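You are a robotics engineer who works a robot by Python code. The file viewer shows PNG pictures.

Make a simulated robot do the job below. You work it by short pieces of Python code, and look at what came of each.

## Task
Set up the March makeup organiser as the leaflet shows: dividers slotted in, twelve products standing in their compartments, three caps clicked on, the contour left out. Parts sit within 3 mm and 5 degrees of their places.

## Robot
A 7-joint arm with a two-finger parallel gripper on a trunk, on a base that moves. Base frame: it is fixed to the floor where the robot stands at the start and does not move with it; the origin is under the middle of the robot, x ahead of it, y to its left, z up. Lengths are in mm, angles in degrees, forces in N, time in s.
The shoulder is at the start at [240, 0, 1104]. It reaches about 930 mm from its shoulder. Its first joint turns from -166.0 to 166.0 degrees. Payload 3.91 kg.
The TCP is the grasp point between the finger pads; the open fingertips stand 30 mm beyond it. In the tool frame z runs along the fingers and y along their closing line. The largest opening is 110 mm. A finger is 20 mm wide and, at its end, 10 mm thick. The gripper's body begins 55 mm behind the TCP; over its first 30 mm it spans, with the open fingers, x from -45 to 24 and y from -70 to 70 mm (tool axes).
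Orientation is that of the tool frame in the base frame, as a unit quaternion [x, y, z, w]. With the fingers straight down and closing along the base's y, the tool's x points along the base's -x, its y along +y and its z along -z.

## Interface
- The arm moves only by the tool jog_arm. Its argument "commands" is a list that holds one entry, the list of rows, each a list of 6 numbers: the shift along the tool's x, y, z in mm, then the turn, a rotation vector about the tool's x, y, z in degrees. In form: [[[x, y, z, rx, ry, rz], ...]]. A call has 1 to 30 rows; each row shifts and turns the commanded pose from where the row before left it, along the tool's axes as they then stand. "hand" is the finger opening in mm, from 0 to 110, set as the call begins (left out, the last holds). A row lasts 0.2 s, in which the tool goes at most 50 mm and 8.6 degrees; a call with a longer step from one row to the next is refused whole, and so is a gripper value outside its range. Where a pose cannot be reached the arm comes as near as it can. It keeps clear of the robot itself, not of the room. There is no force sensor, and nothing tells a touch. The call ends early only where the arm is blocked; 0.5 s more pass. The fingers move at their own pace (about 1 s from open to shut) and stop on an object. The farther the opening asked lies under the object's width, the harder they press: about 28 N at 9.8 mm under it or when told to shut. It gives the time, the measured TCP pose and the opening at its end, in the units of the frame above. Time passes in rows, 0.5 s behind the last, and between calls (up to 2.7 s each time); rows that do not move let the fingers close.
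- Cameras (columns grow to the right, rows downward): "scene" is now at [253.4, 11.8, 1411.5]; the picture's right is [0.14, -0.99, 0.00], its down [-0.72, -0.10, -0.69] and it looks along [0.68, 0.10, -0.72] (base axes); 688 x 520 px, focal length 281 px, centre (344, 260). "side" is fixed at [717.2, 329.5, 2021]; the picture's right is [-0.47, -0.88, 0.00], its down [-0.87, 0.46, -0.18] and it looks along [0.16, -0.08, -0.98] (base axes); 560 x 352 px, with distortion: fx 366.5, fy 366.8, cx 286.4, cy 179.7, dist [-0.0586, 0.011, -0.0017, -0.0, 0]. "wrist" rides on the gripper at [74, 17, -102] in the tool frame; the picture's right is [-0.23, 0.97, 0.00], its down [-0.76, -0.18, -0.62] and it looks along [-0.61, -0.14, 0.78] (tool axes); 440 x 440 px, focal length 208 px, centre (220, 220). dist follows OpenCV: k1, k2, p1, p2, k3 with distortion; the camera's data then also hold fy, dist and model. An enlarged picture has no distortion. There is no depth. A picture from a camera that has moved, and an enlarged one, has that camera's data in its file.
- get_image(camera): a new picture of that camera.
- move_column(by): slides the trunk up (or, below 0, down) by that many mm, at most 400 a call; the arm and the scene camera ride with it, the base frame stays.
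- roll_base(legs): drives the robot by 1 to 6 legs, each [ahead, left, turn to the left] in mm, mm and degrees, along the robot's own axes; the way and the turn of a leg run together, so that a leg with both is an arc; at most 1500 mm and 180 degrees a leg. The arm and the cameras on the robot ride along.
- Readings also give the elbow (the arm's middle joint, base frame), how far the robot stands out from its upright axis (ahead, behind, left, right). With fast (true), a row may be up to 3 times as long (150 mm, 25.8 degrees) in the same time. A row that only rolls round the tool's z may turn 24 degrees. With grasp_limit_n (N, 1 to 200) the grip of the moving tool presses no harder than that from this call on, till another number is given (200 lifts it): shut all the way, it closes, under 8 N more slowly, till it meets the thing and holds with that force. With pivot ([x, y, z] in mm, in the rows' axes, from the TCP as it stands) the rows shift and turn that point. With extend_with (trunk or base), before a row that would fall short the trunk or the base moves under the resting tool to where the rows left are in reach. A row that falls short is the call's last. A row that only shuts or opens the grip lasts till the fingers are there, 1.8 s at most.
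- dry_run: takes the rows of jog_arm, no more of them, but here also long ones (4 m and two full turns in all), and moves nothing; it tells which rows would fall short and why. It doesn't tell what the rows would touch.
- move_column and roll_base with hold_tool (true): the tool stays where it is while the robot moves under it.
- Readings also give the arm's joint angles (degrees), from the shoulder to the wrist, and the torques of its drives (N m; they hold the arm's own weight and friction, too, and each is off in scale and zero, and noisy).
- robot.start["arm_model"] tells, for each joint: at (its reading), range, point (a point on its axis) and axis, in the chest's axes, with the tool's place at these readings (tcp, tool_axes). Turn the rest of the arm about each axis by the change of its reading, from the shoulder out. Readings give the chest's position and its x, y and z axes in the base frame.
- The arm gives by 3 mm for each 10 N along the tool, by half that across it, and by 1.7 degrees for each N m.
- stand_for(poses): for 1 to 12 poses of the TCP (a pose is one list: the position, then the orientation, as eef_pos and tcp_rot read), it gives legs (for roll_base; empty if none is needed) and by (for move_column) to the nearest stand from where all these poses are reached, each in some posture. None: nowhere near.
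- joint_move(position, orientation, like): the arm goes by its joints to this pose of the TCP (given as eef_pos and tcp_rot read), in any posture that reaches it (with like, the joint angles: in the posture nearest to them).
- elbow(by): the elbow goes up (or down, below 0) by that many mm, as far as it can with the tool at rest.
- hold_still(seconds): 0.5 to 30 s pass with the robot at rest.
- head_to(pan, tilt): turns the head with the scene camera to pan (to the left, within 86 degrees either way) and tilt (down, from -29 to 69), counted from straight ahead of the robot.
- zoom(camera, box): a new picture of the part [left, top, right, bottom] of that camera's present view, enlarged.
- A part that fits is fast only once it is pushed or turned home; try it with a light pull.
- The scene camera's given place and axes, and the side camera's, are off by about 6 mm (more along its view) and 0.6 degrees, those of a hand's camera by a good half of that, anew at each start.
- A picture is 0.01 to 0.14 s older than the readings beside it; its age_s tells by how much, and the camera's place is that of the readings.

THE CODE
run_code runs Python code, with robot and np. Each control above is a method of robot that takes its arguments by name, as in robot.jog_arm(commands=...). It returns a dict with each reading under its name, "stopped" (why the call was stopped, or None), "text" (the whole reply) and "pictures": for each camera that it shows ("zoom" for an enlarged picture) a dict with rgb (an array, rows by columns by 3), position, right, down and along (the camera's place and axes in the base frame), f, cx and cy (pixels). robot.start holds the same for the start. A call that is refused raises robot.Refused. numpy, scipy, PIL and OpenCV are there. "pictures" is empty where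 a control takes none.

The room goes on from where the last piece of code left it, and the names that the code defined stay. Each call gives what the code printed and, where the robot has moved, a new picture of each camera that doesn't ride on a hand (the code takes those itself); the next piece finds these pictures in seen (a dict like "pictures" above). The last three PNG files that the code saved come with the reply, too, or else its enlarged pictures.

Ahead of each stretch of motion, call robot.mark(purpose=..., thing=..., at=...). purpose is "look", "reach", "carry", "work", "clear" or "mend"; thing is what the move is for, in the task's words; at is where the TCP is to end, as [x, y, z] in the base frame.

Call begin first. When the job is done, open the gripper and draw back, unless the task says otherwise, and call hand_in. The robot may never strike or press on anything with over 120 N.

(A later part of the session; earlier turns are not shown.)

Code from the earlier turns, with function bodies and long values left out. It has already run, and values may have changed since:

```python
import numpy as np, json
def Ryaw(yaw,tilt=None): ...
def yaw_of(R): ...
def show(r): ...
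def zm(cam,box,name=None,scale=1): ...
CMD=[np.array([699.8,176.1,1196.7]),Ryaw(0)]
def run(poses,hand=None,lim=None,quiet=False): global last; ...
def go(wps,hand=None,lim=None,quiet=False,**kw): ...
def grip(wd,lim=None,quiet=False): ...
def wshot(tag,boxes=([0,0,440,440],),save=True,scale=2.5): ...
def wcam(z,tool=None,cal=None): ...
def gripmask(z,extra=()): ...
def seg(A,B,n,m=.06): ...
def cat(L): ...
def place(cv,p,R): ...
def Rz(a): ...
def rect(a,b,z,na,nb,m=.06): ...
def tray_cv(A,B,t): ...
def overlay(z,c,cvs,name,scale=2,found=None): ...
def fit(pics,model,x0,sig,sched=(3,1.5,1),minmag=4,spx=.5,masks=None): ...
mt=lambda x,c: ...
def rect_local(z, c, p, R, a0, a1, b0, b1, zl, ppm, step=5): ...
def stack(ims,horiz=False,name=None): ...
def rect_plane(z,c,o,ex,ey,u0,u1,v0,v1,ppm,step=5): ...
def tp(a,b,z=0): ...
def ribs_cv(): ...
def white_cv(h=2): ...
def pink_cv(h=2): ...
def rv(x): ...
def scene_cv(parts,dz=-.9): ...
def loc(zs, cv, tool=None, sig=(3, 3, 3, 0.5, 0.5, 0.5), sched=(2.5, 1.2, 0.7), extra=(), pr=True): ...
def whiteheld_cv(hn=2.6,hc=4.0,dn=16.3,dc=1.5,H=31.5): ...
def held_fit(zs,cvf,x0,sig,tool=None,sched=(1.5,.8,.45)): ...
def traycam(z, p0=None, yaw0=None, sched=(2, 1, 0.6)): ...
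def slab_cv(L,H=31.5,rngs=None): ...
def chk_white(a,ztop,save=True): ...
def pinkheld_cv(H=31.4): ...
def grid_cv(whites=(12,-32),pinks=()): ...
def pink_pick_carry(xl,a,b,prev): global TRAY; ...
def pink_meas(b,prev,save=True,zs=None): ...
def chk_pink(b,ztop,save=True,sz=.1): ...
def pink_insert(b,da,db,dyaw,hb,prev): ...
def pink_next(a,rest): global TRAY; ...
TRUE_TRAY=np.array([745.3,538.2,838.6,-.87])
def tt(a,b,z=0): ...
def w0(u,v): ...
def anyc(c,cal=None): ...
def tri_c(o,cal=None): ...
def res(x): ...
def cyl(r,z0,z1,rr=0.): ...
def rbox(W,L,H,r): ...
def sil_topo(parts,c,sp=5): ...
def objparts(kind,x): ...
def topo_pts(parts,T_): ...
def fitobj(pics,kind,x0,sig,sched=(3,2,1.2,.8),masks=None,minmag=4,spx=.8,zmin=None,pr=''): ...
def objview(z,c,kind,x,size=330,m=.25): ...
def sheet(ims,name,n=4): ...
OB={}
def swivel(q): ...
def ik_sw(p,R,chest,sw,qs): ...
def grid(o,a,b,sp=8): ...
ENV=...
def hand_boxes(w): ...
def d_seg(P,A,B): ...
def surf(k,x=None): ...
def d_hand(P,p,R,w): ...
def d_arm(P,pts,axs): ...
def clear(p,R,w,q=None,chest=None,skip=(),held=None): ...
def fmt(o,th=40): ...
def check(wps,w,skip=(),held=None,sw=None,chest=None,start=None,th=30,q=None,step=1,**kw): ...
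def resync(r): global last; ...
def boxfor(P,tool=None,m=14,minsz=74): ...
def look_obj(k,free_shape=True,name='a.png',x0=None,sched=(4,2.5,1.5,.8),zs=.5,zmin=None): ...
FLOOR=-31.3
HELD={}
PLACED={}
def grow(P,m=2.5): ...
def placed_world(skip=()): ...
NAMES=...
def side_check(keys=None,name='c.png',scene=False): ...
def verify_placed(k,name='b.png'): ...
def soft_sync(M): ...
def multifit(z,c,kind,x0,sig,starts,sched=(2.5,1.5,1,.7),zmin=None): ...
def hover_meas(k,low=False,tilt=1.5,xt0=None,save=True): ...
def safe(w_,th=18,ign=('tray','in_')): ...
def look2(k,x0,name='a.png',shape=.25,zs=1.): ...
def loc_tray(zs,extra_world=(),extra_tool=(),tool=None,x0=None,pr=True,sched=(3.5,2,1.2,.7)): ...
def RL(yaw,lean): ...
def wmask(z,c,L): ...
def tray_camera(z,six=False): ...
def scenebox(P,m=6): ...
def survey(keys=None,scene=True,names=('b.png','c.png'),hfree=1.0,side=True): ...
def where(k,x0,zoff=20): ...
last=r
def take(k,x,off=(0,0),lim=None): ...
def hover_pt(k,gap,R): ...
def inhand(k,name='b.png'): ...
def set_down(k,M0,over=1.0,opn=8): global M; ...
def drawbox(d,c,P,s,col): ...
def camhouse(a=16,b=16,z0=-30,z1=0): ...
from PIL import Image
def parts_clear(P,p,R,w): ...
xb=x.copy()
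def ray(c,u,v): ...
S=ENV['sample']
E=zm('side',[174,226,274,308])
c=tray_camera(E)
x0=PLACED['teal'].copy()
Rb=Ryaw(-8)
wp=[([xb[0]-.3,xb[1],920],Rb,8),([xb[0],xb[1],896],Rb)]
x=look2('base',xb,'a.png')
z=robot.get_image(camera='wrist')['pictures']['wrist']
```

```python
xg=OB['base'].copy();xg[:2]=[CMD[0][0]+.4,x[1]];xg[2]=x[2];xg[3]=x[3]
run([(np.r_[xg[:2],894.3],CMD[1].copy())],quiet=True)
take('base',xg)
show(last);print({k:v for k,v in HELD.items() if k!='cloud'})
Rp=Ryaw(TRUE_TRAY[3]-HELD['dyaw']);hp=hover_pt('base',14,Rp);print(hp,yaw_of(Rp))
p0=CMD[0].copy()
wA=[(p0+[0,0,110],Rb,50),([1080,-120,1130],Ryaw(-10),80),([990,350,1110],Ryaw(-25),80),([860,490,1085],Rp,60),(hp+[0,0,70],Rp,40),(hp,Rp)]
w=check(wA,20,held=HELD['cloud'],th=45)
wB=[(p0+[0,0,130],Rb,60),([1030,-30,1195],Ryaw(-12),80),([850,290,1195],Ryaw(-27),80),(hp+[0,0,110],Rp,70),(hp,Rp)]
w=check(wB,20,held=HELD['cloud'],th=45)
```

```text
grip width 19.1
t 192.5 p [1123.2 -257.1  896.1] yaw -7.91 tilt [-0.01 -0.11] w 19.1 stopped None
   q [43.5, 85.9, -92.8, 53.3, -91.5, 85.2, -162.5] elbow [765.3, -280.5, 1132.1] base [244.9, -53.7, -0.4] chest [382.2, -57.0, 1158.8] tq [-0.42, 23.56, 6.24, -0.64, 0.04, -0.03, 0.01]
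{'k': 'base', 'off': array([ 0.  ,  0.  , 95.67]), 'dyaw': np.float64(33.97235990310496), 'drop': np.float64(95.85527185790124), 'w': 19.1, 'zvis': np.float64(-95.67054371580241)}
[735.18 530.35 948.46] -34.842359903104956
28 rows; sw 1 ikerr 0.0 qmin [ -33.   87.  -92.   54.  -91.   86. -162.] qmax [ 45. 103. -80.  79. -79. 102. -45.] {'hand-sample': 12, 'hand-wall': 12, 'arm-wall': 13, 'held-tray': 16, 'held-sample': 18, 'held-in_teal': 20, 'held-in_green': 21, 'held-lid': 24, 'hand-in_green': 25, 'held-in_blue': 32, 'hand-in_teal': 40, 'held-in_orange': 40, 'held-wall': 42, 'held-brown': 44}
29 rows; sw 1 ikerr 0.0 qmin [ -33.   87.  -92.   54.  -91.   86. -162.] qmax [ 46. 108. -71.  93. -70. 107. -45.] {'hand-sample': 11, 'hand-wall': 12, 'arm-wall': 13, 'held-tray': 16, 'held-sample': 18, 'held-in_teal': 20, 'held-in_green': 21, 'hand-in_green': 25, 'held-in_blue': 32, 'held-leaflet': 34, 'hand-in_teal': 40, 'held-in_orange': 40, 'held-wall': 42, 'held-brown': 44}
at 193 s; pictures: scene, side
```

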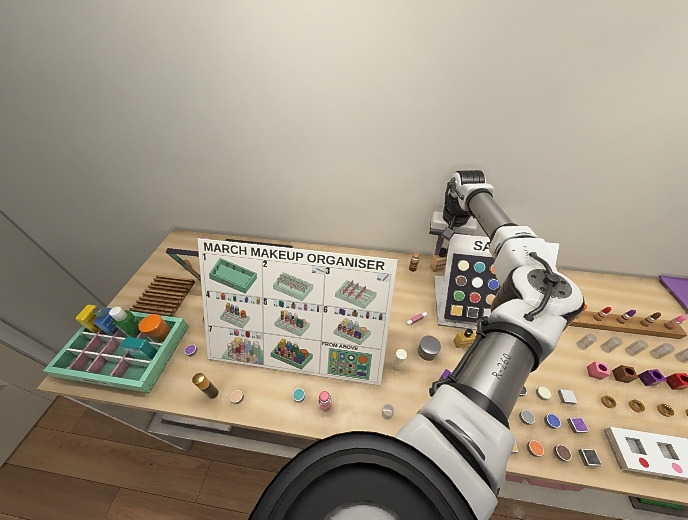

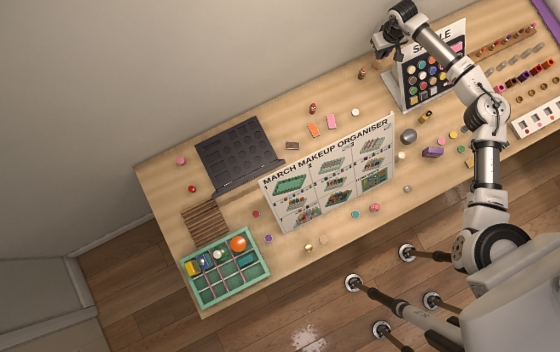

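```python
wB=[(p0+[-2,1,150],Rb,50),([1030,-30,1200],Ryaw(-12),80),([850,290,1195],Ryaw(-27),80),(hp+[0,0,110],Rp,70),(hp,Rp)]
w=check(wB,20,held=HELD['cloud'],th=45,acc=14,dec=9)
robot.mark(purpose='carry',thing=NAMES['base'],at=[float(v) for v in (hp+[0,0,FLOOR-14]).round()])
go(wB,acc=14,dec=9)
M=hover_meas('base')
```

```text
30 rows; sw 1 ikerr 0.0 qmin [ -33.   86.  -93.   54.  -91.   86. -162.] qmax [ 46. 109. -71.  93. -70. 108. -45.] {'hand-sample': 10, 'hand-wall': 13, 'arm-wall': 13, 'held-tray': 16, 'held-sample': 18, 'held-in_teal': 20, 'held-in_green': 21, 'hand-in_green': 25, 'held-in_blue': 32, 'held-leaflet': 34, 'hand-in_teal': 40, 'held-in_orange': 40, 'held-wall': 42, 'held-brown': 44}
t 198.9 p [734.8 531.3 947.6] yaw -34.91 tilt [-0.14 -0.07] w 19.1 stopped None
   q [-34.5, 96.9, -101.5, 66.5, -78.9, 82.3, -45.8] elbow [758.4, 172.6, 1195.7] base [244.9, -53.7, -0.4] chest [382.3, -57.0, 1158.2] tq [-0.17, 22.4, 7.85, -2.49, -0.09, -0.16, -0.04]
   meas-cmd [-0.38  0.95 -0.86] [-0.14 -0.08 -0.07]
held [  0.38  -0.44 -98.02] [-2.85  0.09  0.16] score 58 slip -2.3
tray seen [746.42 537.3  839.26   0.13   0.09  -0.8 ] n 476 med 0.35 inl 0.96 vs reading [ 0.81 -0.14 -0.03]
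bottom in tray [-10.77  -7.52  11.18] mid [-10.74  -7.5   35.73] target (-10, -8) yaw err -2.05 bottom by pick 11.00 width 19.1
at 199 s; pictures: scene, side, a.png
```

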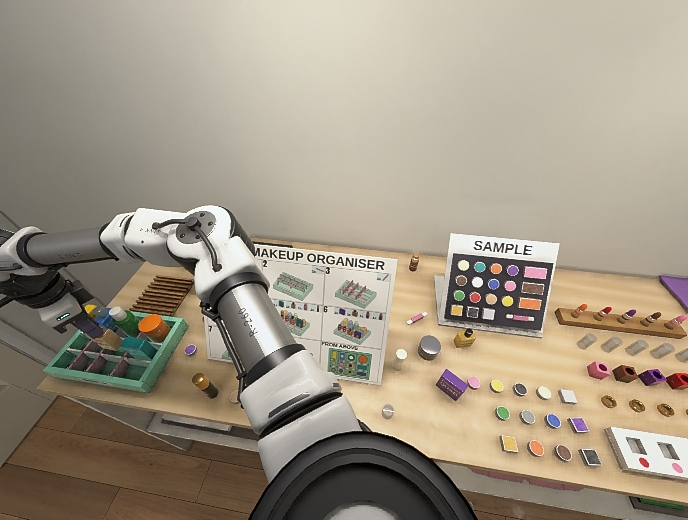

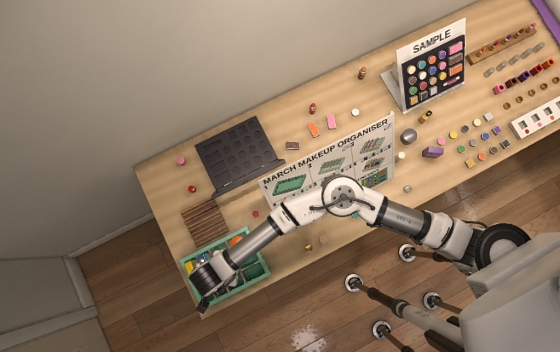

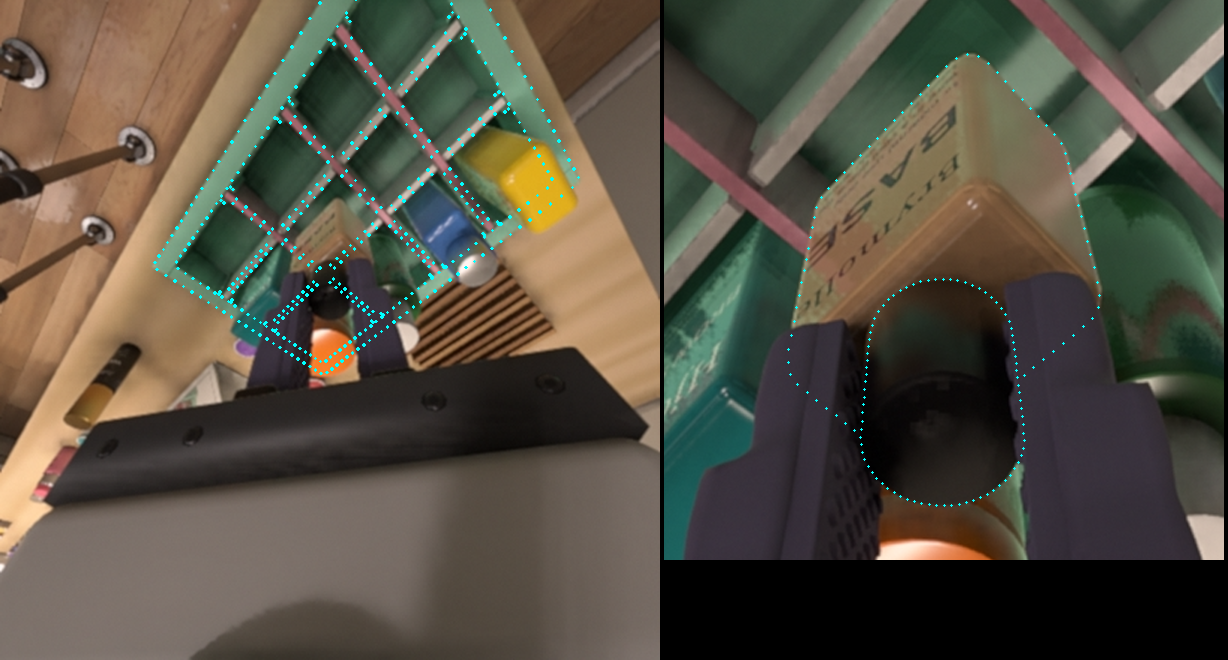

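```python
ok=set_down('base',M,over=2.0,opn=9);print(ok);show(last)
z=robot.get_image(camera='wrist')['pictures']['wrist'];Image.fromarray(z['rgb']).resize((880,880)).save('b.png')
```

```text
held [  0.41  -0.43 -98.03] [-0.8   0.09  0.17] score 27 slip -0.0
tray seen [744.6  536.45 838.16   0.04   0.11  -0.73] n 450 med 0.33 inl 0.94 vs reading [-0.46 -0.89 -0.09]
bottom in tray [ -8.24  -7.08 -25.64] mid [-8.22 -7.1  -1.09] target (-10, -8) yaw err -0.07 bottom by pick -25.82 width 19.1
held back by 1.8 tq [-0.82, 22.33, 7.2, -1.8, -0.03, -0.08, 0.0]
tray seen [745.63 536.03 837.75   0.1   -0.02  -0.77] n 451 med 0.39 inl 0.92 vs reading [ 0.11 -0.66  0.92]
obj-tool [  0.06   0.01 -96.7 ] yaw -0.5272098929585338 in tray [-11.12  -7.01 -31.44] [21, 20, 20, 20, 20]
True
t 201.8 p [734.1 531.1 905.2] yaw -32.88 tilt [-0.03 -0.11] w 27.9 stopped None
   q [-35.1, 93.4, -103.5, 65.8, -81.2, 79.2, -47.8] elbow [756.9, 177.9, 1171.9] base [245.0, -53.7, -0.4] chest [382.2, -57.1, 1158.2] tq [-0.16, 21.65, 7.37, -2.22, 0.02, -0.07, -0.01]
at 202 s; pictures: scene, side, a.png, b.png
```

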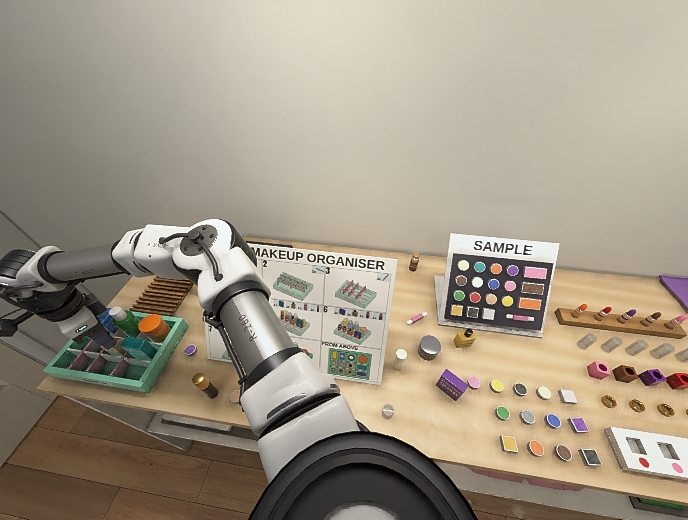

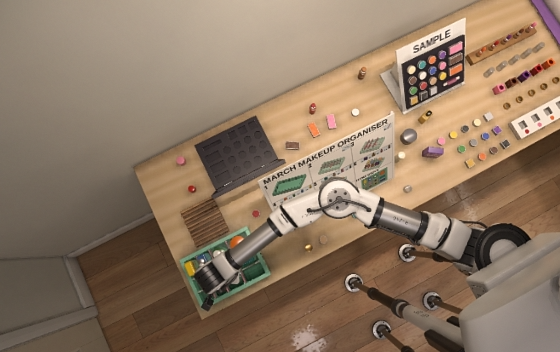

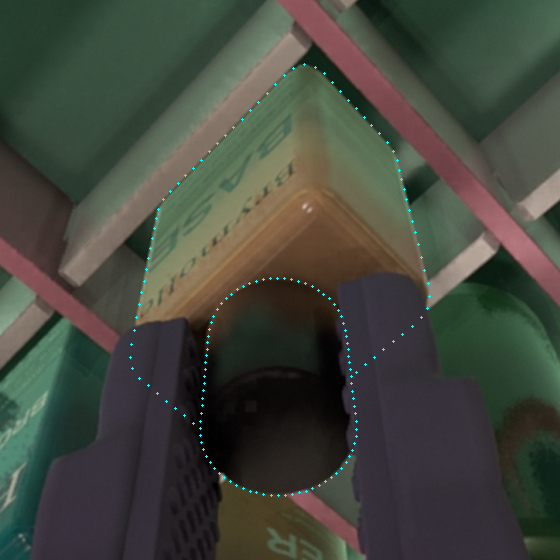

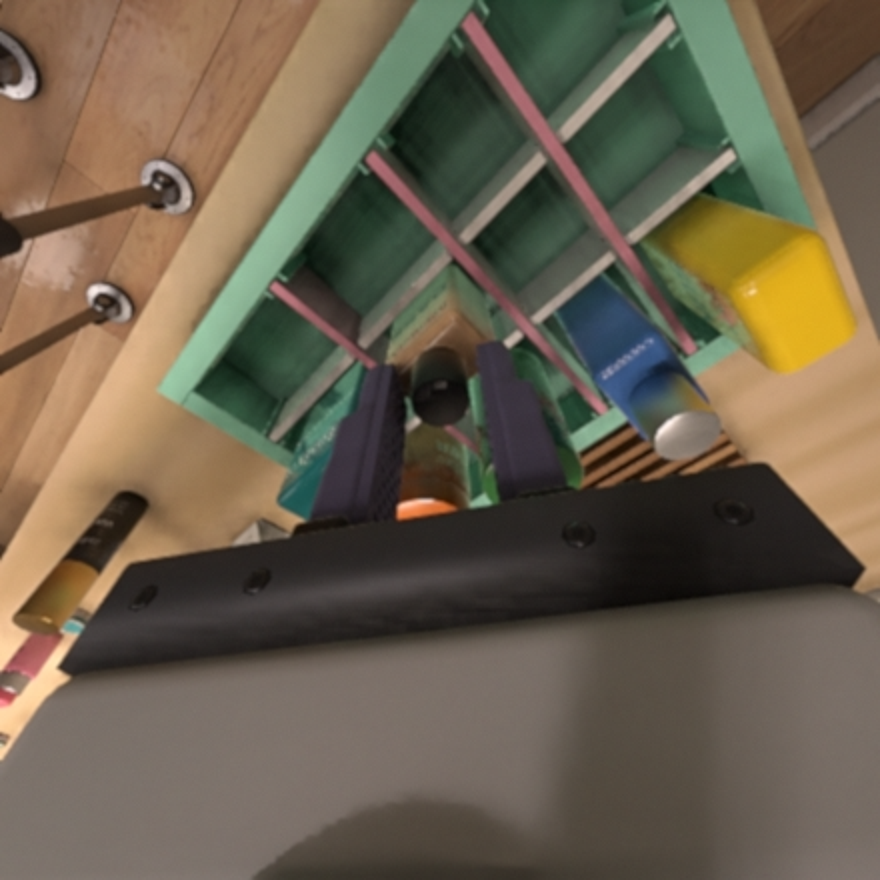

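```python
print([ (j['range']) for j in robot.start['arm_model']['joints']] if 'joints' in robot.start['arm_model'] else robot.start['arm_model'])
P={'cheek':([685.2,21.2,868],0),'cheekP':(tt(-10,44,37),0),'masc':([675.5,276.9,901],0),'mascP':(tt(-10,88,70),0),'quad':([753.2,-247.2,866],-35),'quadP':(tt(-54,-74,35),0),
 'glow':([873.5,-296.7,864],16),'glowP':(tt(-54,-8,33),0),'red':([1080,36.7,865],0),'redP':(tt(-54,44,34),0),'brown':([1112.5,-180.6,869],-20),'brownP':(tt(-54,88,38),0),
 'pinkcap':([1130,515.8,838],-45),'redcap':([1025.6,524.5,838],-20),'clear':([686.3,-112.5,838],-20)}
def seed(p,ch): 
    az=np.degrees(np.arctan2(p[1]-ch[1],p[0]-ch[0]-100));return np.array([-az+45,90,-90,80,-90,85,-130+az*.9])
for bx,by in ((245,-54),(245,20),(200,20),(200,60),(200,120),(245,150),(245,260),(245,330)):
    ch=np.array([bx+137.2,by-3.3,1158.2]);o=[]
    for k,(p,yw) in P.items():
        q,e=ik_sw(np.array(p,float),Ryaw(yw),ch,8,seed(p,ch));o.append('%s %s'%(k,'X' if e>1 else '%d/%d/%d'%(q[0],q[3],q[6])))
    print(bx,by,' | '.join(o))
```

```text
{'at': [94.41, 101.9, -52.72, 125.93, -56.53, 111.02, -138.05], 'range': [[-164.0, 164.0], [-66.0, 124.0], [-147.0, 147.0], [2.0, 147.0], [-164.0, 164.0], [-115.0, 115.0], [-172.0, 172.0]], 'point': [[100.0, 0.0, 100.0], [100.0, 0.0, 0.0], [91.9, -105.4, 22.3], [101.2, -349.0, 95.2], [195.7, -303.7, 154.7], [365.7, -151.0, 242.5], [365.7, -151.0, 172.5]], 'axis': [[0.0, 0.0, -1.0], [-0.997, 0.077, 0.0], [-0.0753, -0.9756, 0.2062], [-0.5913, 0.2102, 0.7786], [0.6944, 0.6237, 0.3589], [-0.6682, 0.744, -0.0001], [0.0002, 0.0001, -1.0]], 'slides': [False, False, False, False, False, False, False], 'tcp': [365.7, -151.0, 37.5], 'tool_axes': [[-1.0, 0.0003, -0.0002], [0.0003, 1.0, 0.0001], [0.0002, 0.0001, -1.0]]}
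245 -54 cheek 53/153/-78 | cheekP -46/44/-89 | masc 2/126/-56 | mascP X | quad 101/134/-110 | quadP -24/87/-67 | glow 86/110/-170 | glowP -35/70/-74 | red 28/75/-132 | redP -46/51/-82 | brown 42/64/-138 | brownP -61/22/-95 | pinkcap X | redcap X | clear 89/152/-93
245 20 cheek 74/155/-97 | cheekP -30/71/-77 | masc 14/137/-56 | mascP -38/58/-83 | quad 106/126/-124 | quadP -13/103/-62 | glow 88/101/-182 | glowP -23/89/-66 | red 36/77/-138 | redP -31/76/-71 | brown 45/57/-148 | brownP -39/63/-77 | pinkcap X | redcap X | clear 104/147/-113
200 20 cheek 71/148/-101 | cheekP -29/65/-84 | masc 17/132/-65 | mascP -38/50/-90 | quad 98/120/-123 | quadP -11/99/-69 | glow 81/93/-184 | glowP -21/84/-73 | red 29/63/-146 | redP -30/71/-78 | brown 33/34/-158 | brownP -38/57/-83 | pinkcap X | redcap X | clear 96/141/-112
200 60 cheek 80/148/-110 | cheekP -22/76/-81 | masc 24/137/-67 | mascP -30/65/-85 | quad 100/114/-130 | quadP -5/106/-67 | glow 82/87/-190 | glowP -15/93/-70 | red 33/63/-149 | redP -23/81/-74 | brown 29/21/-168 | brownP -31/70/-78 | pinkcap X | redcap X | clear 101/138/-121
200 120 cheek 92/145/-125 | cheekP -12/90/-77 | masc 36/143/-72 | mascP -19/81/-79 | quad 101/105/-139 | quadP 3/116/-66 | glow 81/76/-200 | glowP -6/105/-67 | red 37/61/-155 | redP -14/95/-70 | brown X | brownP -21/85/-73 | pinkcap X | redcap X | clear 107/131/-133
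245 150 cheek 104/150/-133 | cheekP -9/101/-68 | masc 40/152/-67 | mascP -15/93/-71 | quad 108/106/-145 | quadP 5/126/-58 | glow 87/79/-204 | glowP -4/115/-59 | red 47/74/-152 | redP -12/105/-61 | brown 41/28/-173 | brownP -18/96/-64 | pinkcap X | redcap -7/54/-97 | clear 117/133/-141
245 260 cheek 117/138/-157 | cheekP 7/120/-66 | masc 71/158/-92 | mascP 0/114/-67 | quad 103/84/-163 | quadP 24/141/-61 | glow 79/49/-225 | glowP 12/132/-59 | red 52/65/-167 | redP 4/124/-58 | brown X | brownP -2/117/-59 | pinkcap -4/35/-95 | redcap 10/74/-95 | clear 118/116/-160
245 330 cheek 119/128/-170 | cheekP 18/129/-68 | masc 91/158/-113 | mascP 11/124/-67 | quad 97/66/-176 | quadP 39/148/-69 | glow X | glowP 25/141/-62 | red 53/55/-177 | redP 15/134/-59 | brown X | brownP 8/128/-58 | pinkcap 8/48/-93 | redcap 20/82/-98 | clear 116/104/-171
at 202 s; pictures: none, as the robot has not moved
```

```python
p0=CMD[0].copy();R0=CMD[1].copy()
wp=[(p0+[0,0,55],R0,25),([722,440,1000],Ryaw(-20),40),([712,330,1000],Ryaw(-10))]
w=check(wp,28,skip=('in_base',),th=45)
chA=np.array([160+137.2,25-3.3,1158.2])
q,e=ik_sw(np.array([712,330,1000.]),Ryaw(-10),chA,8,np.array([10,100,-100,110,-80,85,-70.]));print(q,e)
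ck=OB['cheek']
w2=check([([695,100,990],Ryaw(-3),60),([ck[0],ck[1],950],Ryaw(-1),25),([ck[0],ck[1],869],Ryaw(-1))],36,skip=('cheek',),start=[np.array([712,330,1000.]),Ryaw(-10)],chest=chA,q=q,th=45)
if safe(w,18):
    go(wp,acc=16)
    h=np.radians(last['robot x, y, heading'][2]);d=Rz(-np.degrees(h))[:2,:2]@(np.array([160,25])-last['robot x, y, heading'][:2])
    robot.mark(purpose='reach',thing=NAMES['cheek'],at=[685.,21.,869.])
    r=robot.roll_base(legs=[[float(d[0]),float(d[1]),0.]],hold_tool=True);print(r['stopped']);resync(r)
```

```text
9 rows; sw 13 ikerr 0.0 qmin [ -34.   94. -103.   67.  -81.   80.  -88.] qmax [ -2. 104. -92. 114. -77.  84. -80.] {'hand-in_teal': 13, 'hand-in_green': 16, 'hand-in_blue': 30, 'hand-tray': 44}
[  13.93   99.97  -89.07  115.66  -80.61   86.51 -101.25] 3.468842351365443e-11
12 rows; sw 8 ikerr 0.0 qmin [  16.   92. -108.  117. -103.   77. -139.] qmax [  71.  100.  -87.  144.  -81.   86. -102.] {}
t 204.0 p [ 713.2  332.5 1001.1] yaw -10.10 tilt [ 0.22 -0.13] w 27.9 stopped None
   q [-2.7, 105.9, -93.1, 113.1, -76.6, 80.9, -56.1] elbow [823.5, -6.8, 1252.2] base [244.9, -53.7, -0.4] chest [380.8, -56.9, 1156.9] tq [-0.3, 14.96, 7.94, -2.4, 0.14, 0.01, 0.07]
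   meas-cmd [1.2 2.5 1.1] [ 0.22 -0.13 -0.1 ]
None
t 207.2 p [ 714.7  333.  1001.4] yaw -9.98 tilt [ 0.11 -0.01] w 27.9 stopped None
   q [13.1, 105.1, -92.1, 114.9, -77.1, 81.8, -69.7] elbow [743.5, -27.0, 1251.4] base [155.6, 22.3, -0.4] chest [297.8, 20.4, 1157.4] tq [-0.5, 15.01, 7.39, -2.47, 0.03, -0.06, 0.08]
   resync [ 714.19  333.38 1001.04] -9.917579002939805 cam-eef [-1.7   1.26 -1.21]
at 207 s; pictures: scene, side
```

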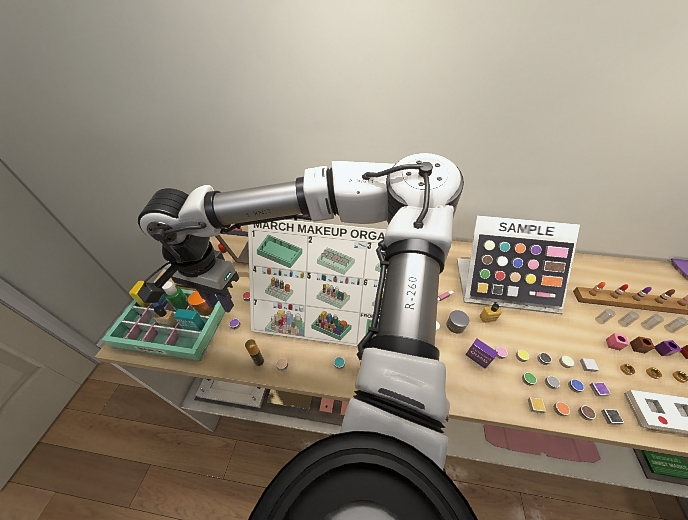

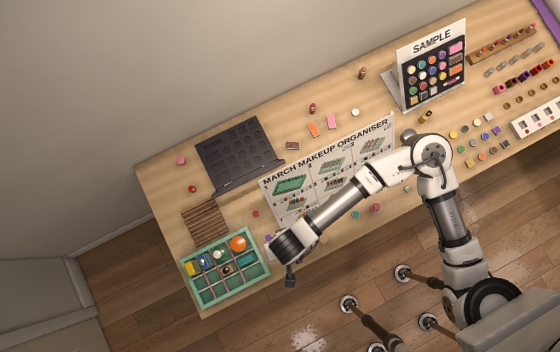

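```python
Rc=Ryaw(-0.87)
wp=[([697,110,985],Ryaw(-4),60),([ck[0],ck[1],945],Rc,30),([ck[0],ck[1],870],Rc)]
w=check(wp,40,skip=('cheek',),th=45)
assert safe(w,20)
go(wp,hand=40,acc=16,dec=8)
x=look2('cheek',OB['cheek'],'a.png',shape=.1)
z=robot.get_image(camera='wrist')['pictures']['wrist'];Image.fromarray(z['rgb']).resize((880,880)).save('b.png')
s=survey(['teal','base'],scene=False,names=('c.png',))
```

```text
12 rows; sw 14 ikerr 0.0 qmin [  15.   97. -110.  116. -101.   72. -139.] qmax [  70.  105.  -89.  144.  -77.   82. -103.] {}
t 210.2 p [684.4  21.  870. ] yaw -0.80 tilt [0.   0.11] w 39.8 stopped None
   q [68.2, 95.6, -109.0, 142.4, -101.7, 74.1, -104.4] elbow [561.3, -300.9, 1181.6] base [155.6, 22.4, -0.4] chest [297.9, 20.3, 1157.3] tq [-0.39, 12.02, 6.01, 0.54, -0.05, -0.14, 0.02]
   meas-cmd [-0.83 -0.15  0.  ] [0.   0.11 0.07]
cheek [686.83  20.42 799.05   0.     0.     0.    26.65  37.81  22.82  52.59  19.93  61.34] score [114, 105, 105, 105, 104] obj-tool [  1.6   -0.72 -70.95]
side tray [745.41 538.4  838.61  -0.94] 417 0.27
   teal    off by (1.6, -2.4, 0.0) mm, 0.0 deg [19, 19, 18, 17, 20]
   base    off by (-0.9, 0.3, 0.0) mm, 0.3 deg [24, 20, 20, 17, 16]
at 210 s; pictures: scene, side, a.png, b.png, c.png
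```

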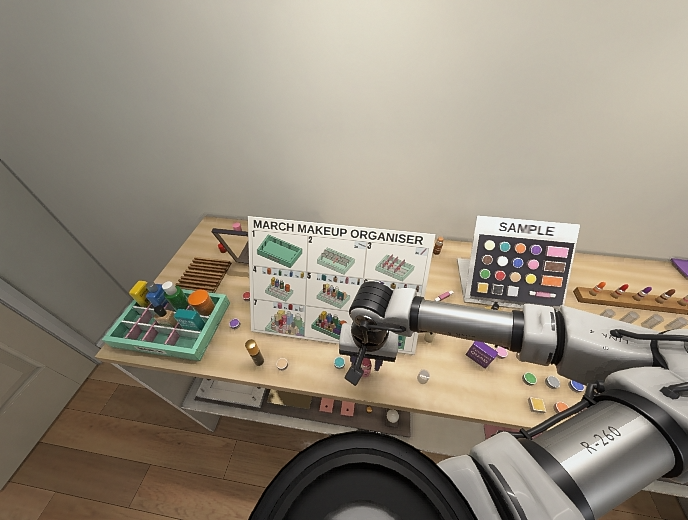

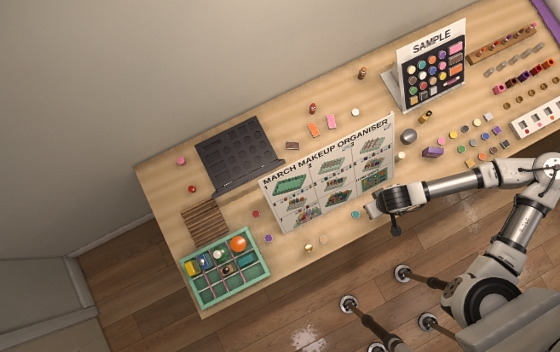

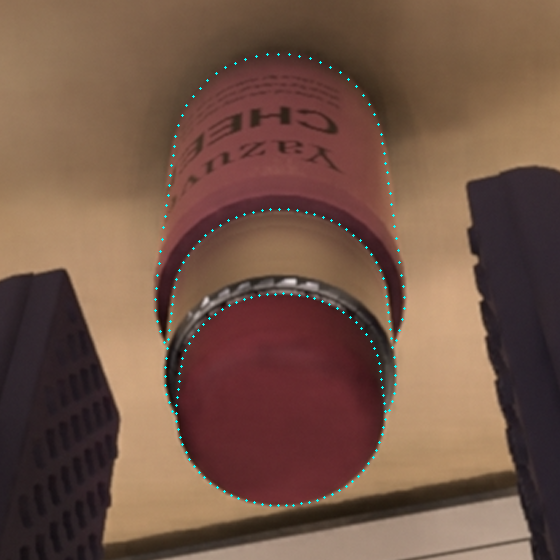

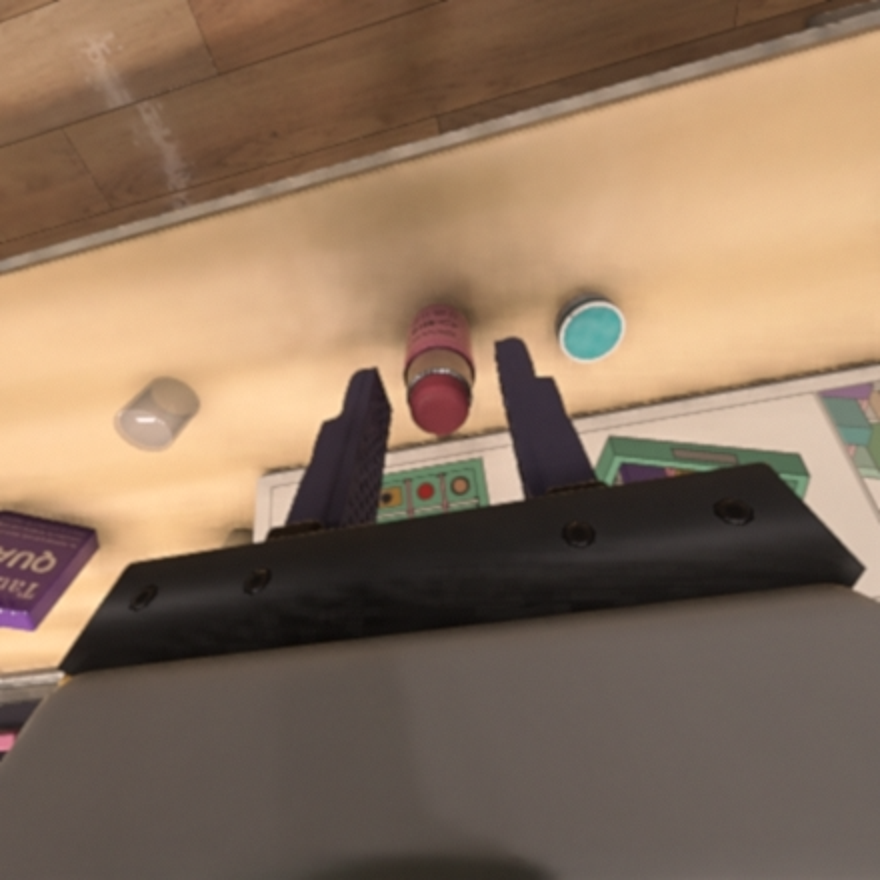

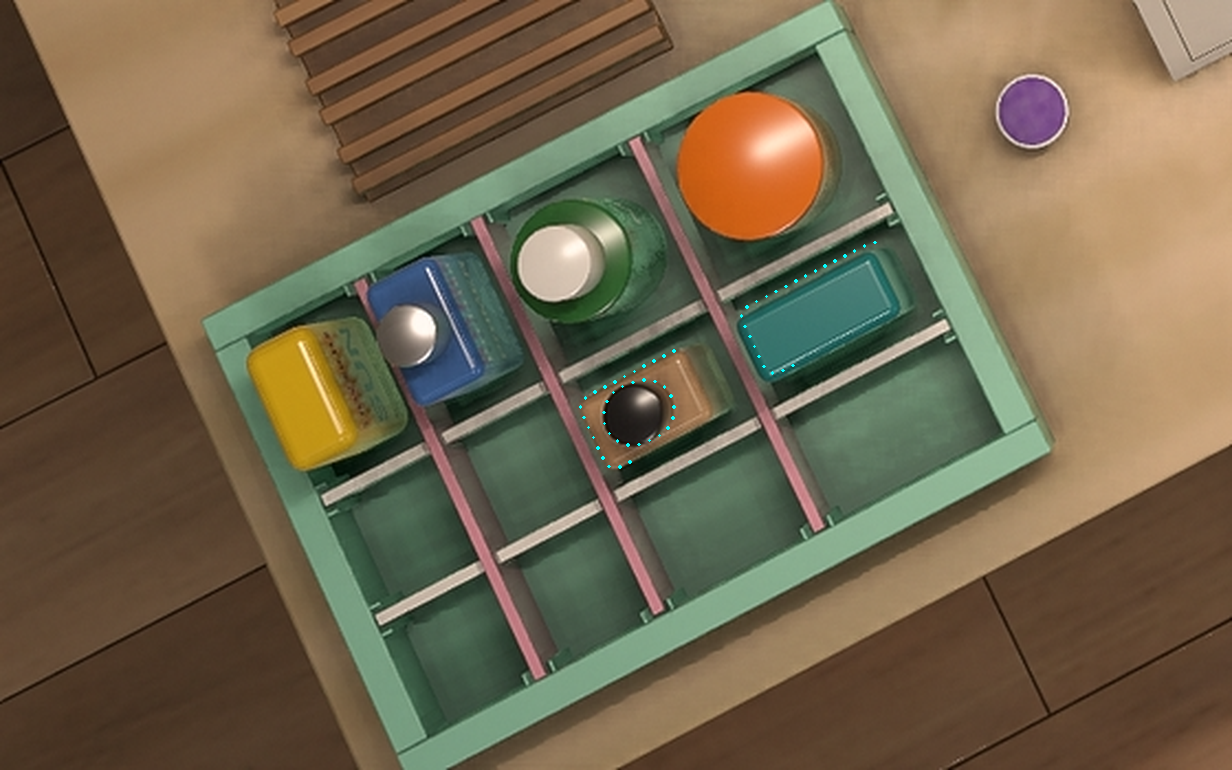

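```python
OB['cheek'][6:]=x[6:]
run([(np.r_[x[:2],868.6],CMD[1].copy())],quiet=True)
take('cheek',x);print({k:v for k,v in HELD.items() if k!='cloud'})
hp=hover_pt('cheek',14,Rc);p0=CMD[0].copy()
wp=[(p0+[2,2,50],Rc,30),([715,200,1010],Rc,70),([hp[0],hp[1]-90,1020],Rc,50),(hp+[0,0,85],Rc,45),(hp,Rc)]
w=check(wp,23,held=HELD['cloud'],th=45,acc=14,dec=9)
assert safe(w,20)
```

```text
grip width 25.6
{'k': 'cheek', 'off': array([ 0.  ,  0.  , 69.55]), 'dyaw': np.float64(0.8700000000000001), 'drop': np.float64(69.66284313165386), 'w': 25.6, 'zvis': np.float64(-69.54568626330774)}
20 rows; sw 12 ikerr 0.0 qmin [ -29.   94. -108.   61. -101.   74. -138.] qmax [  69.  104.  -88.  143.  -77.   88. -113.] {'held-tray': 16, 'held-in_base': 19, 'held-in_blue': 20, 'hand-in_base': 20, 'hand-in_sun': 26, 'hand-in_blue': 27, 'held-in_sun': 33, 'hand-in_green': 34, 'held-in_green': 42, 'held-leaflet': 43}
at 212 s; pictures: scene, side
```

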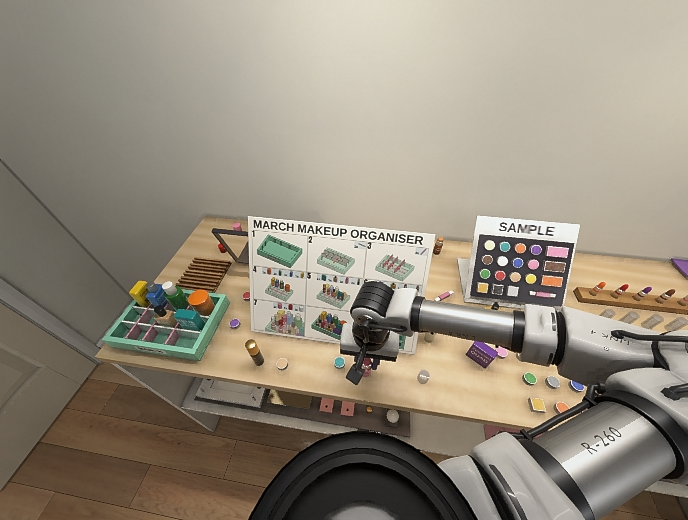

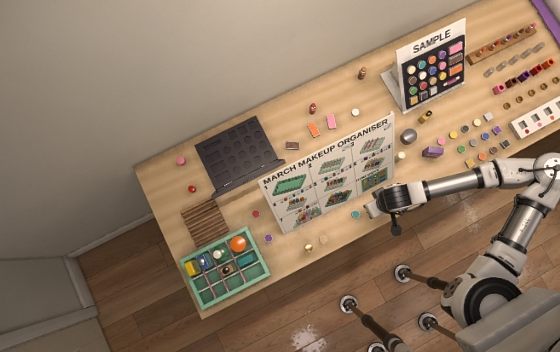

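```python
show(last);print(last['eef_pos']-CMD[0])
z=zm('wrist',[170,140,280,250],'a.png',2)
c=wcam(z,CMD)
y=look2('cheek',x,'b.png',shape=0.0)
zs=zm('scene',[335,335,400,400],'c.png',1.3)
```

```text
t 211.5 p [686.8  20.3 869.7] yaw -0.80 tilt [0.   0.11] w 25.6 stopped None
   q [68.3, 95.5, -109.1, 142.1, -101.8, 74.0, -104.8] elbow [562.0, -302.9, 1180.1] base [155.6, 22.4, -0.4] chest [297.9, 20.4, 1157.3] tq [-0.43, 12.11, 5.84, 0.37, 0.09, -0.01, 0.0]
[-0.03 -0.12  1.1 ]
cheek [687.76  20.04 797.93   0.     0.     0.    26.65  37.81  22.82  52.59  19.93  61.34] score [55, 54, 54, 54, 29] obj-tool [  0.93  -0.39 -70.67]
at 212 s; pictures: a.png, b.png, c.png
```

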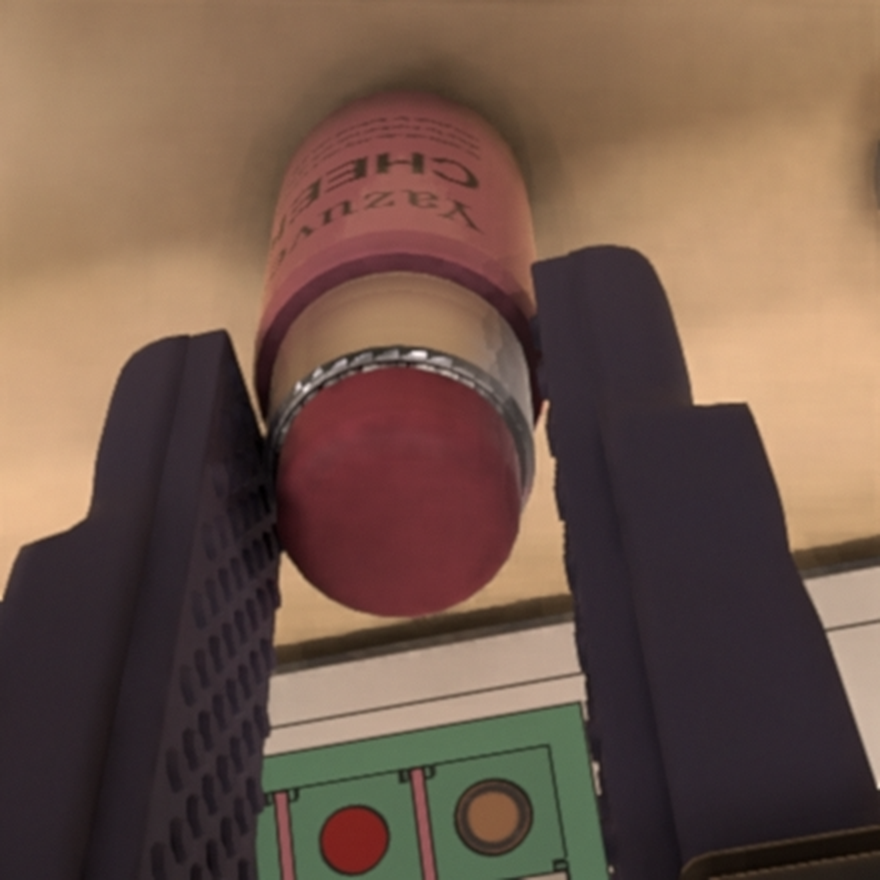

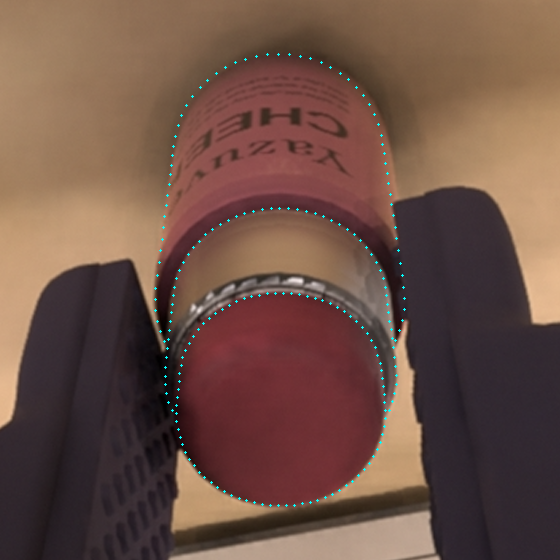

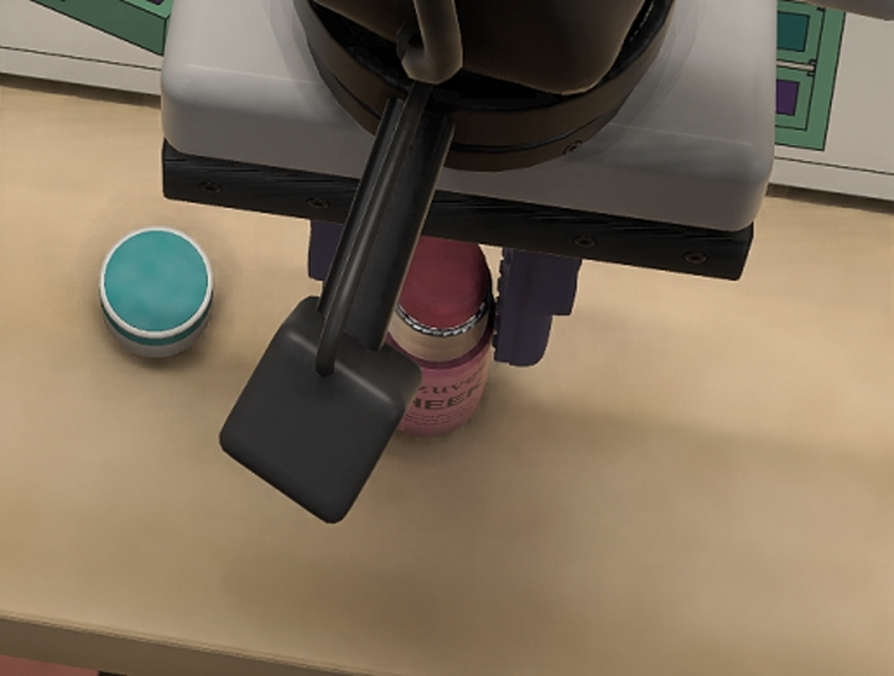

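```python
z=zm('wrist',[170,140,280,250]);c=wcam(z,CMD)
pts=[]
for s in (1,-1):
    for zz in (28,30,32,34):
        pts.append(CMD[0]+CMD[1]@np.array([10,s*12.8,zz]))
    for xx in np.linspace(-10,10,9): pts.append(CMD[0]+CMD[1]@np.array([xx,s*12.8,30]))
th=np.linspace(0,2*np.pi,60);ring=np.c_[y[0]+13.3*np.cos(th),y[1]+13.3*np.sin(th),0*th+y[2]+37.8]
overlay(z,c,[np.array(pts),ring],'a.png',2.4)
print(CMD[0][2]-30-(y[2]+37.8))
```

```text
2.8652234431417583
at 212 s; pictures: a.png
```

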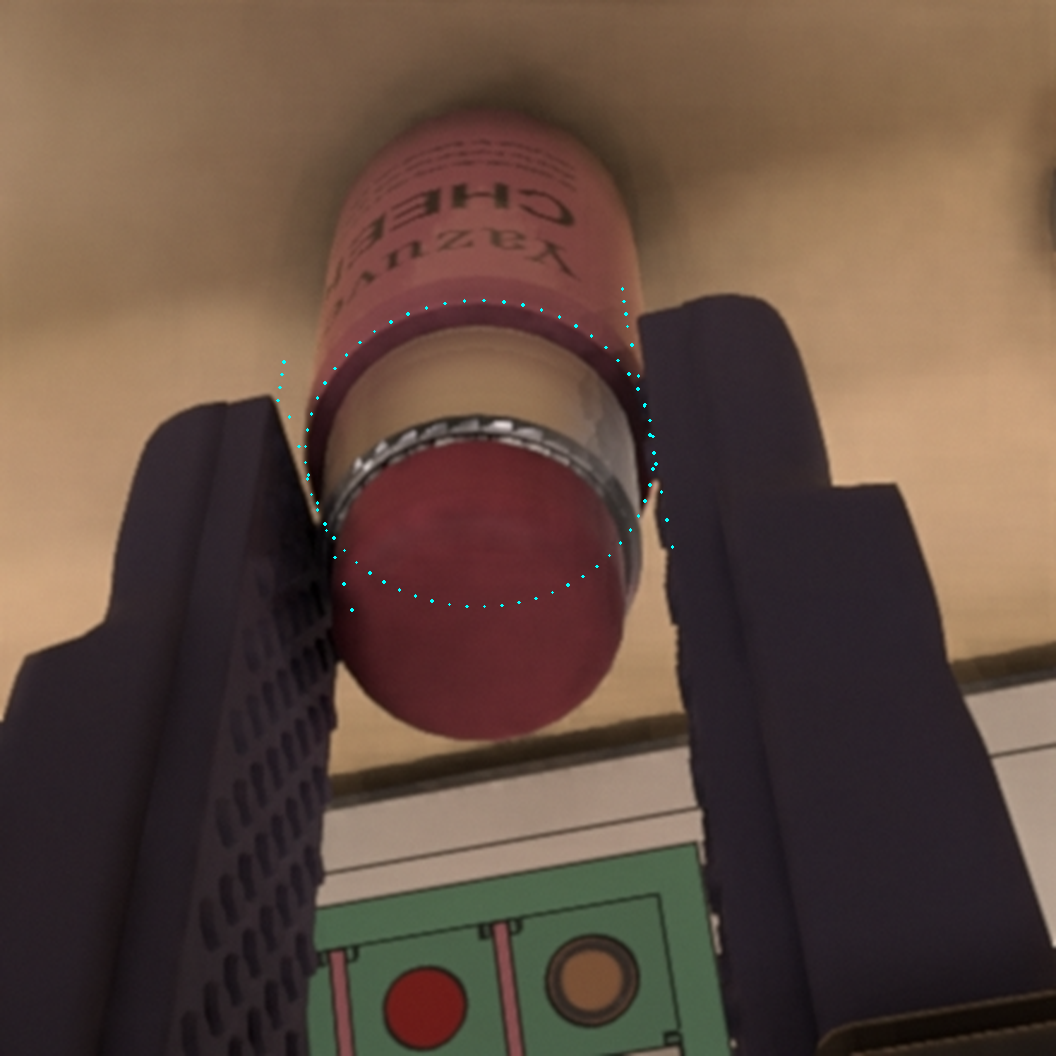

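```python
robot.mark(purpose='mend',thing=NAMES['cheek'],at=[687.,20.,872.])
p=CMD[0].copy()
run([(p,Rc),(p,Rc),(p+[.5,-.2,1.5],Rc),(p+[.8,-.3,3.6],Rc)],hand=31,quiet=True);print(last['gripper_width'],last['eef_pos']-CMD[0])
grip(0)
z=zm('wrist',[170,140,280,250],'a.png',2)
y=look2('cheek',x,'b.png',shape=0.0)
```

```text
30.4 [-1.03  0.18  0.3 ]
t 214.1 p [686.5  19.8 874.6] yaw -0.80 tilt [ 0. -0.] w 21.5 stopped None
   q [68.3, 96.0, -108.3, 142.1, -100.9, 74.2, -105.0] elbow [558.5, -303.7, 1182.9] base [155.6, 22.4, -0.4] chest [297.8, 20.3, 1157.4] tq [-0.66, 12.04, 5.21, -0.06, 0.13, -0.1, 0.09]
   meas-cmd [-1.13 -0.32  2.4 ] [0.   0.   0.07]
cheek [687.5   20.   797.23   0.     0.     0.    26.65  37.81  22.82  52.59  19.93  61.34] score [51, 51, 51, 51, 51] obj-tool [ -0.14  -0.12 -74.97]
at 214 s; pictures: scene, side, a.png, b.png
```

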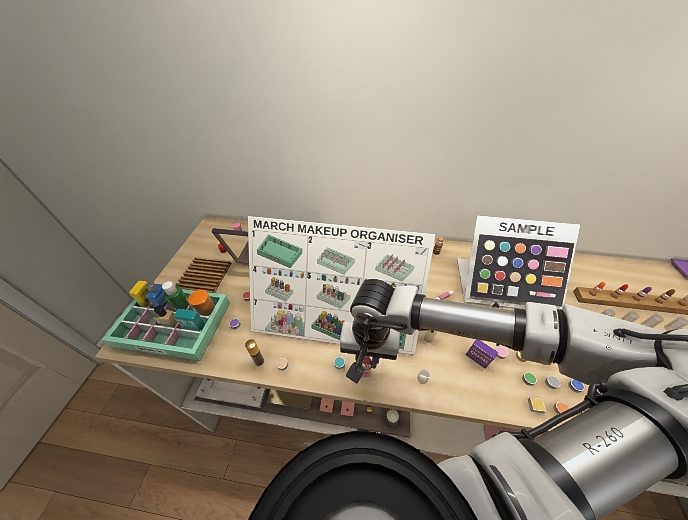

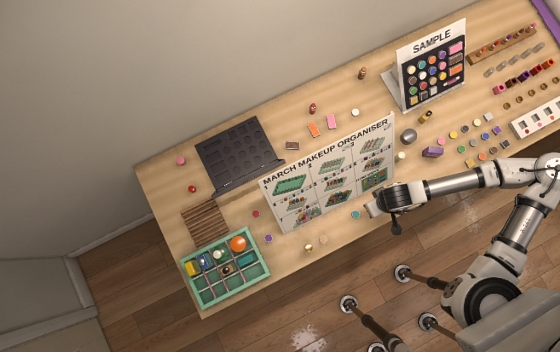

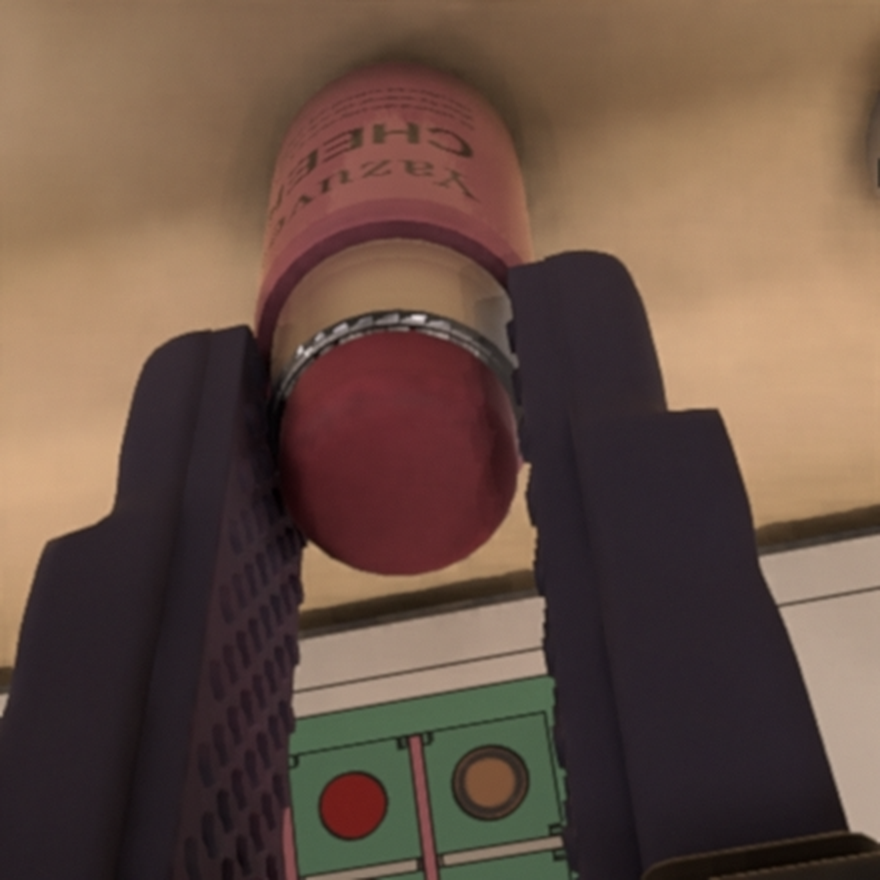

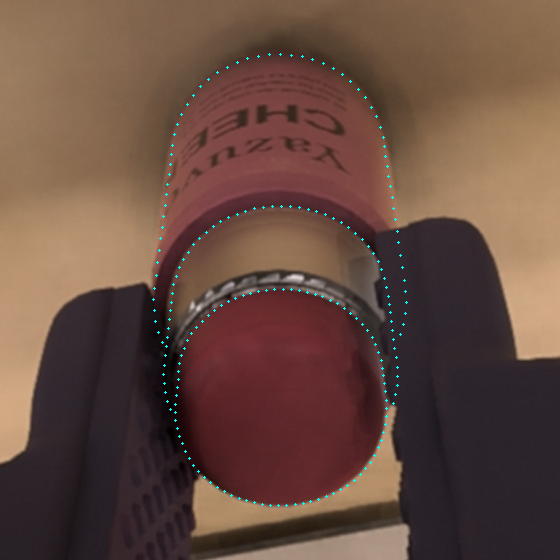

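```python
HELD.update(off=CMD[1].T@(y[:3]-CMD[0]),drop=74.9,zvis=y[2]-CMD[0][2],w=last['gripper_width'],cloud=(surf('cheek',y)-CMD[0])@CMD[1])
hp=hover_pt('cheek',14,Rc);p0=CMD[0].copy()
wp=[(p0+[2,2,50],Rc,30),([715,200,1015],Rc,70),([hp[0],hp[1]-90,1025],Rc,50),(hp+[0,0,85],Rc,45),(hp,Rc)]
w=check(wp,23,held=HELD['cloud'],th=45,acc=14,dec=9)
assert safe(w,20)
robot.mark(purpose='carry',thing=NAMES['cheek'],at=[float(v) for v in (hp+[0,0,FLOOR-14]).round()])
go(wp,acc=14,dec=9)
M=hover_meas('cheek')
```

```text
20 rows; sw 12 ikerr 0.0 qmin [ -29.   94. -107.   61. -100.   74. -138.] qmax [  69.  105.  -87.  143.  -76.   88. -113.] {'held-tray': 15, 'held-in_base': 19, 'held-in_blue': 20, 'hand-in_base': 21, 'hand-in_sun': 27, 'hand-in_blue': 30, 'held-in_sun': 33, 'hand-in_green': 35, 'held-leaflet': 42, 'held-in_green': 42}
t 218.5 p [737.  580.8 929.1] yaw -0.80 tilt [ 0. -0.] w 21.5 stopped None
   q [-29.0, 93.5, -100.2, 61.2, -81.9, 82.7, -89.9] elbow [696.4, 224.7, 1174.1] base [155.6, 22.4, -0.4] chest [297.3, 20.8, 1159.3] tq [-0.65, 22.1, 6.59, -1.23, -0.02, -0.13, -0.04]
   meas-cmd [ 0.9  -1.67  1.6 ] [0.   0.   0.07]
held [ -0.72   0.02 -74.57] [0.   0.07 0.36] score 57 slip 0.4
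tray seen [746.12 539.14 836.93   0.3   -0.01  -0.79] n 450 med 0.37 inl 0.91 vs reading [ 1.53 -0.39 -0.39]
bottom in tray [-11.33  43.28  15.78] mid [-11.21  43.35  34.41] target (-10, 44) yaw err 0.00 bottom by pick 16.07 width 21.5
at 219 s; pictures: scene, side, a.png
```

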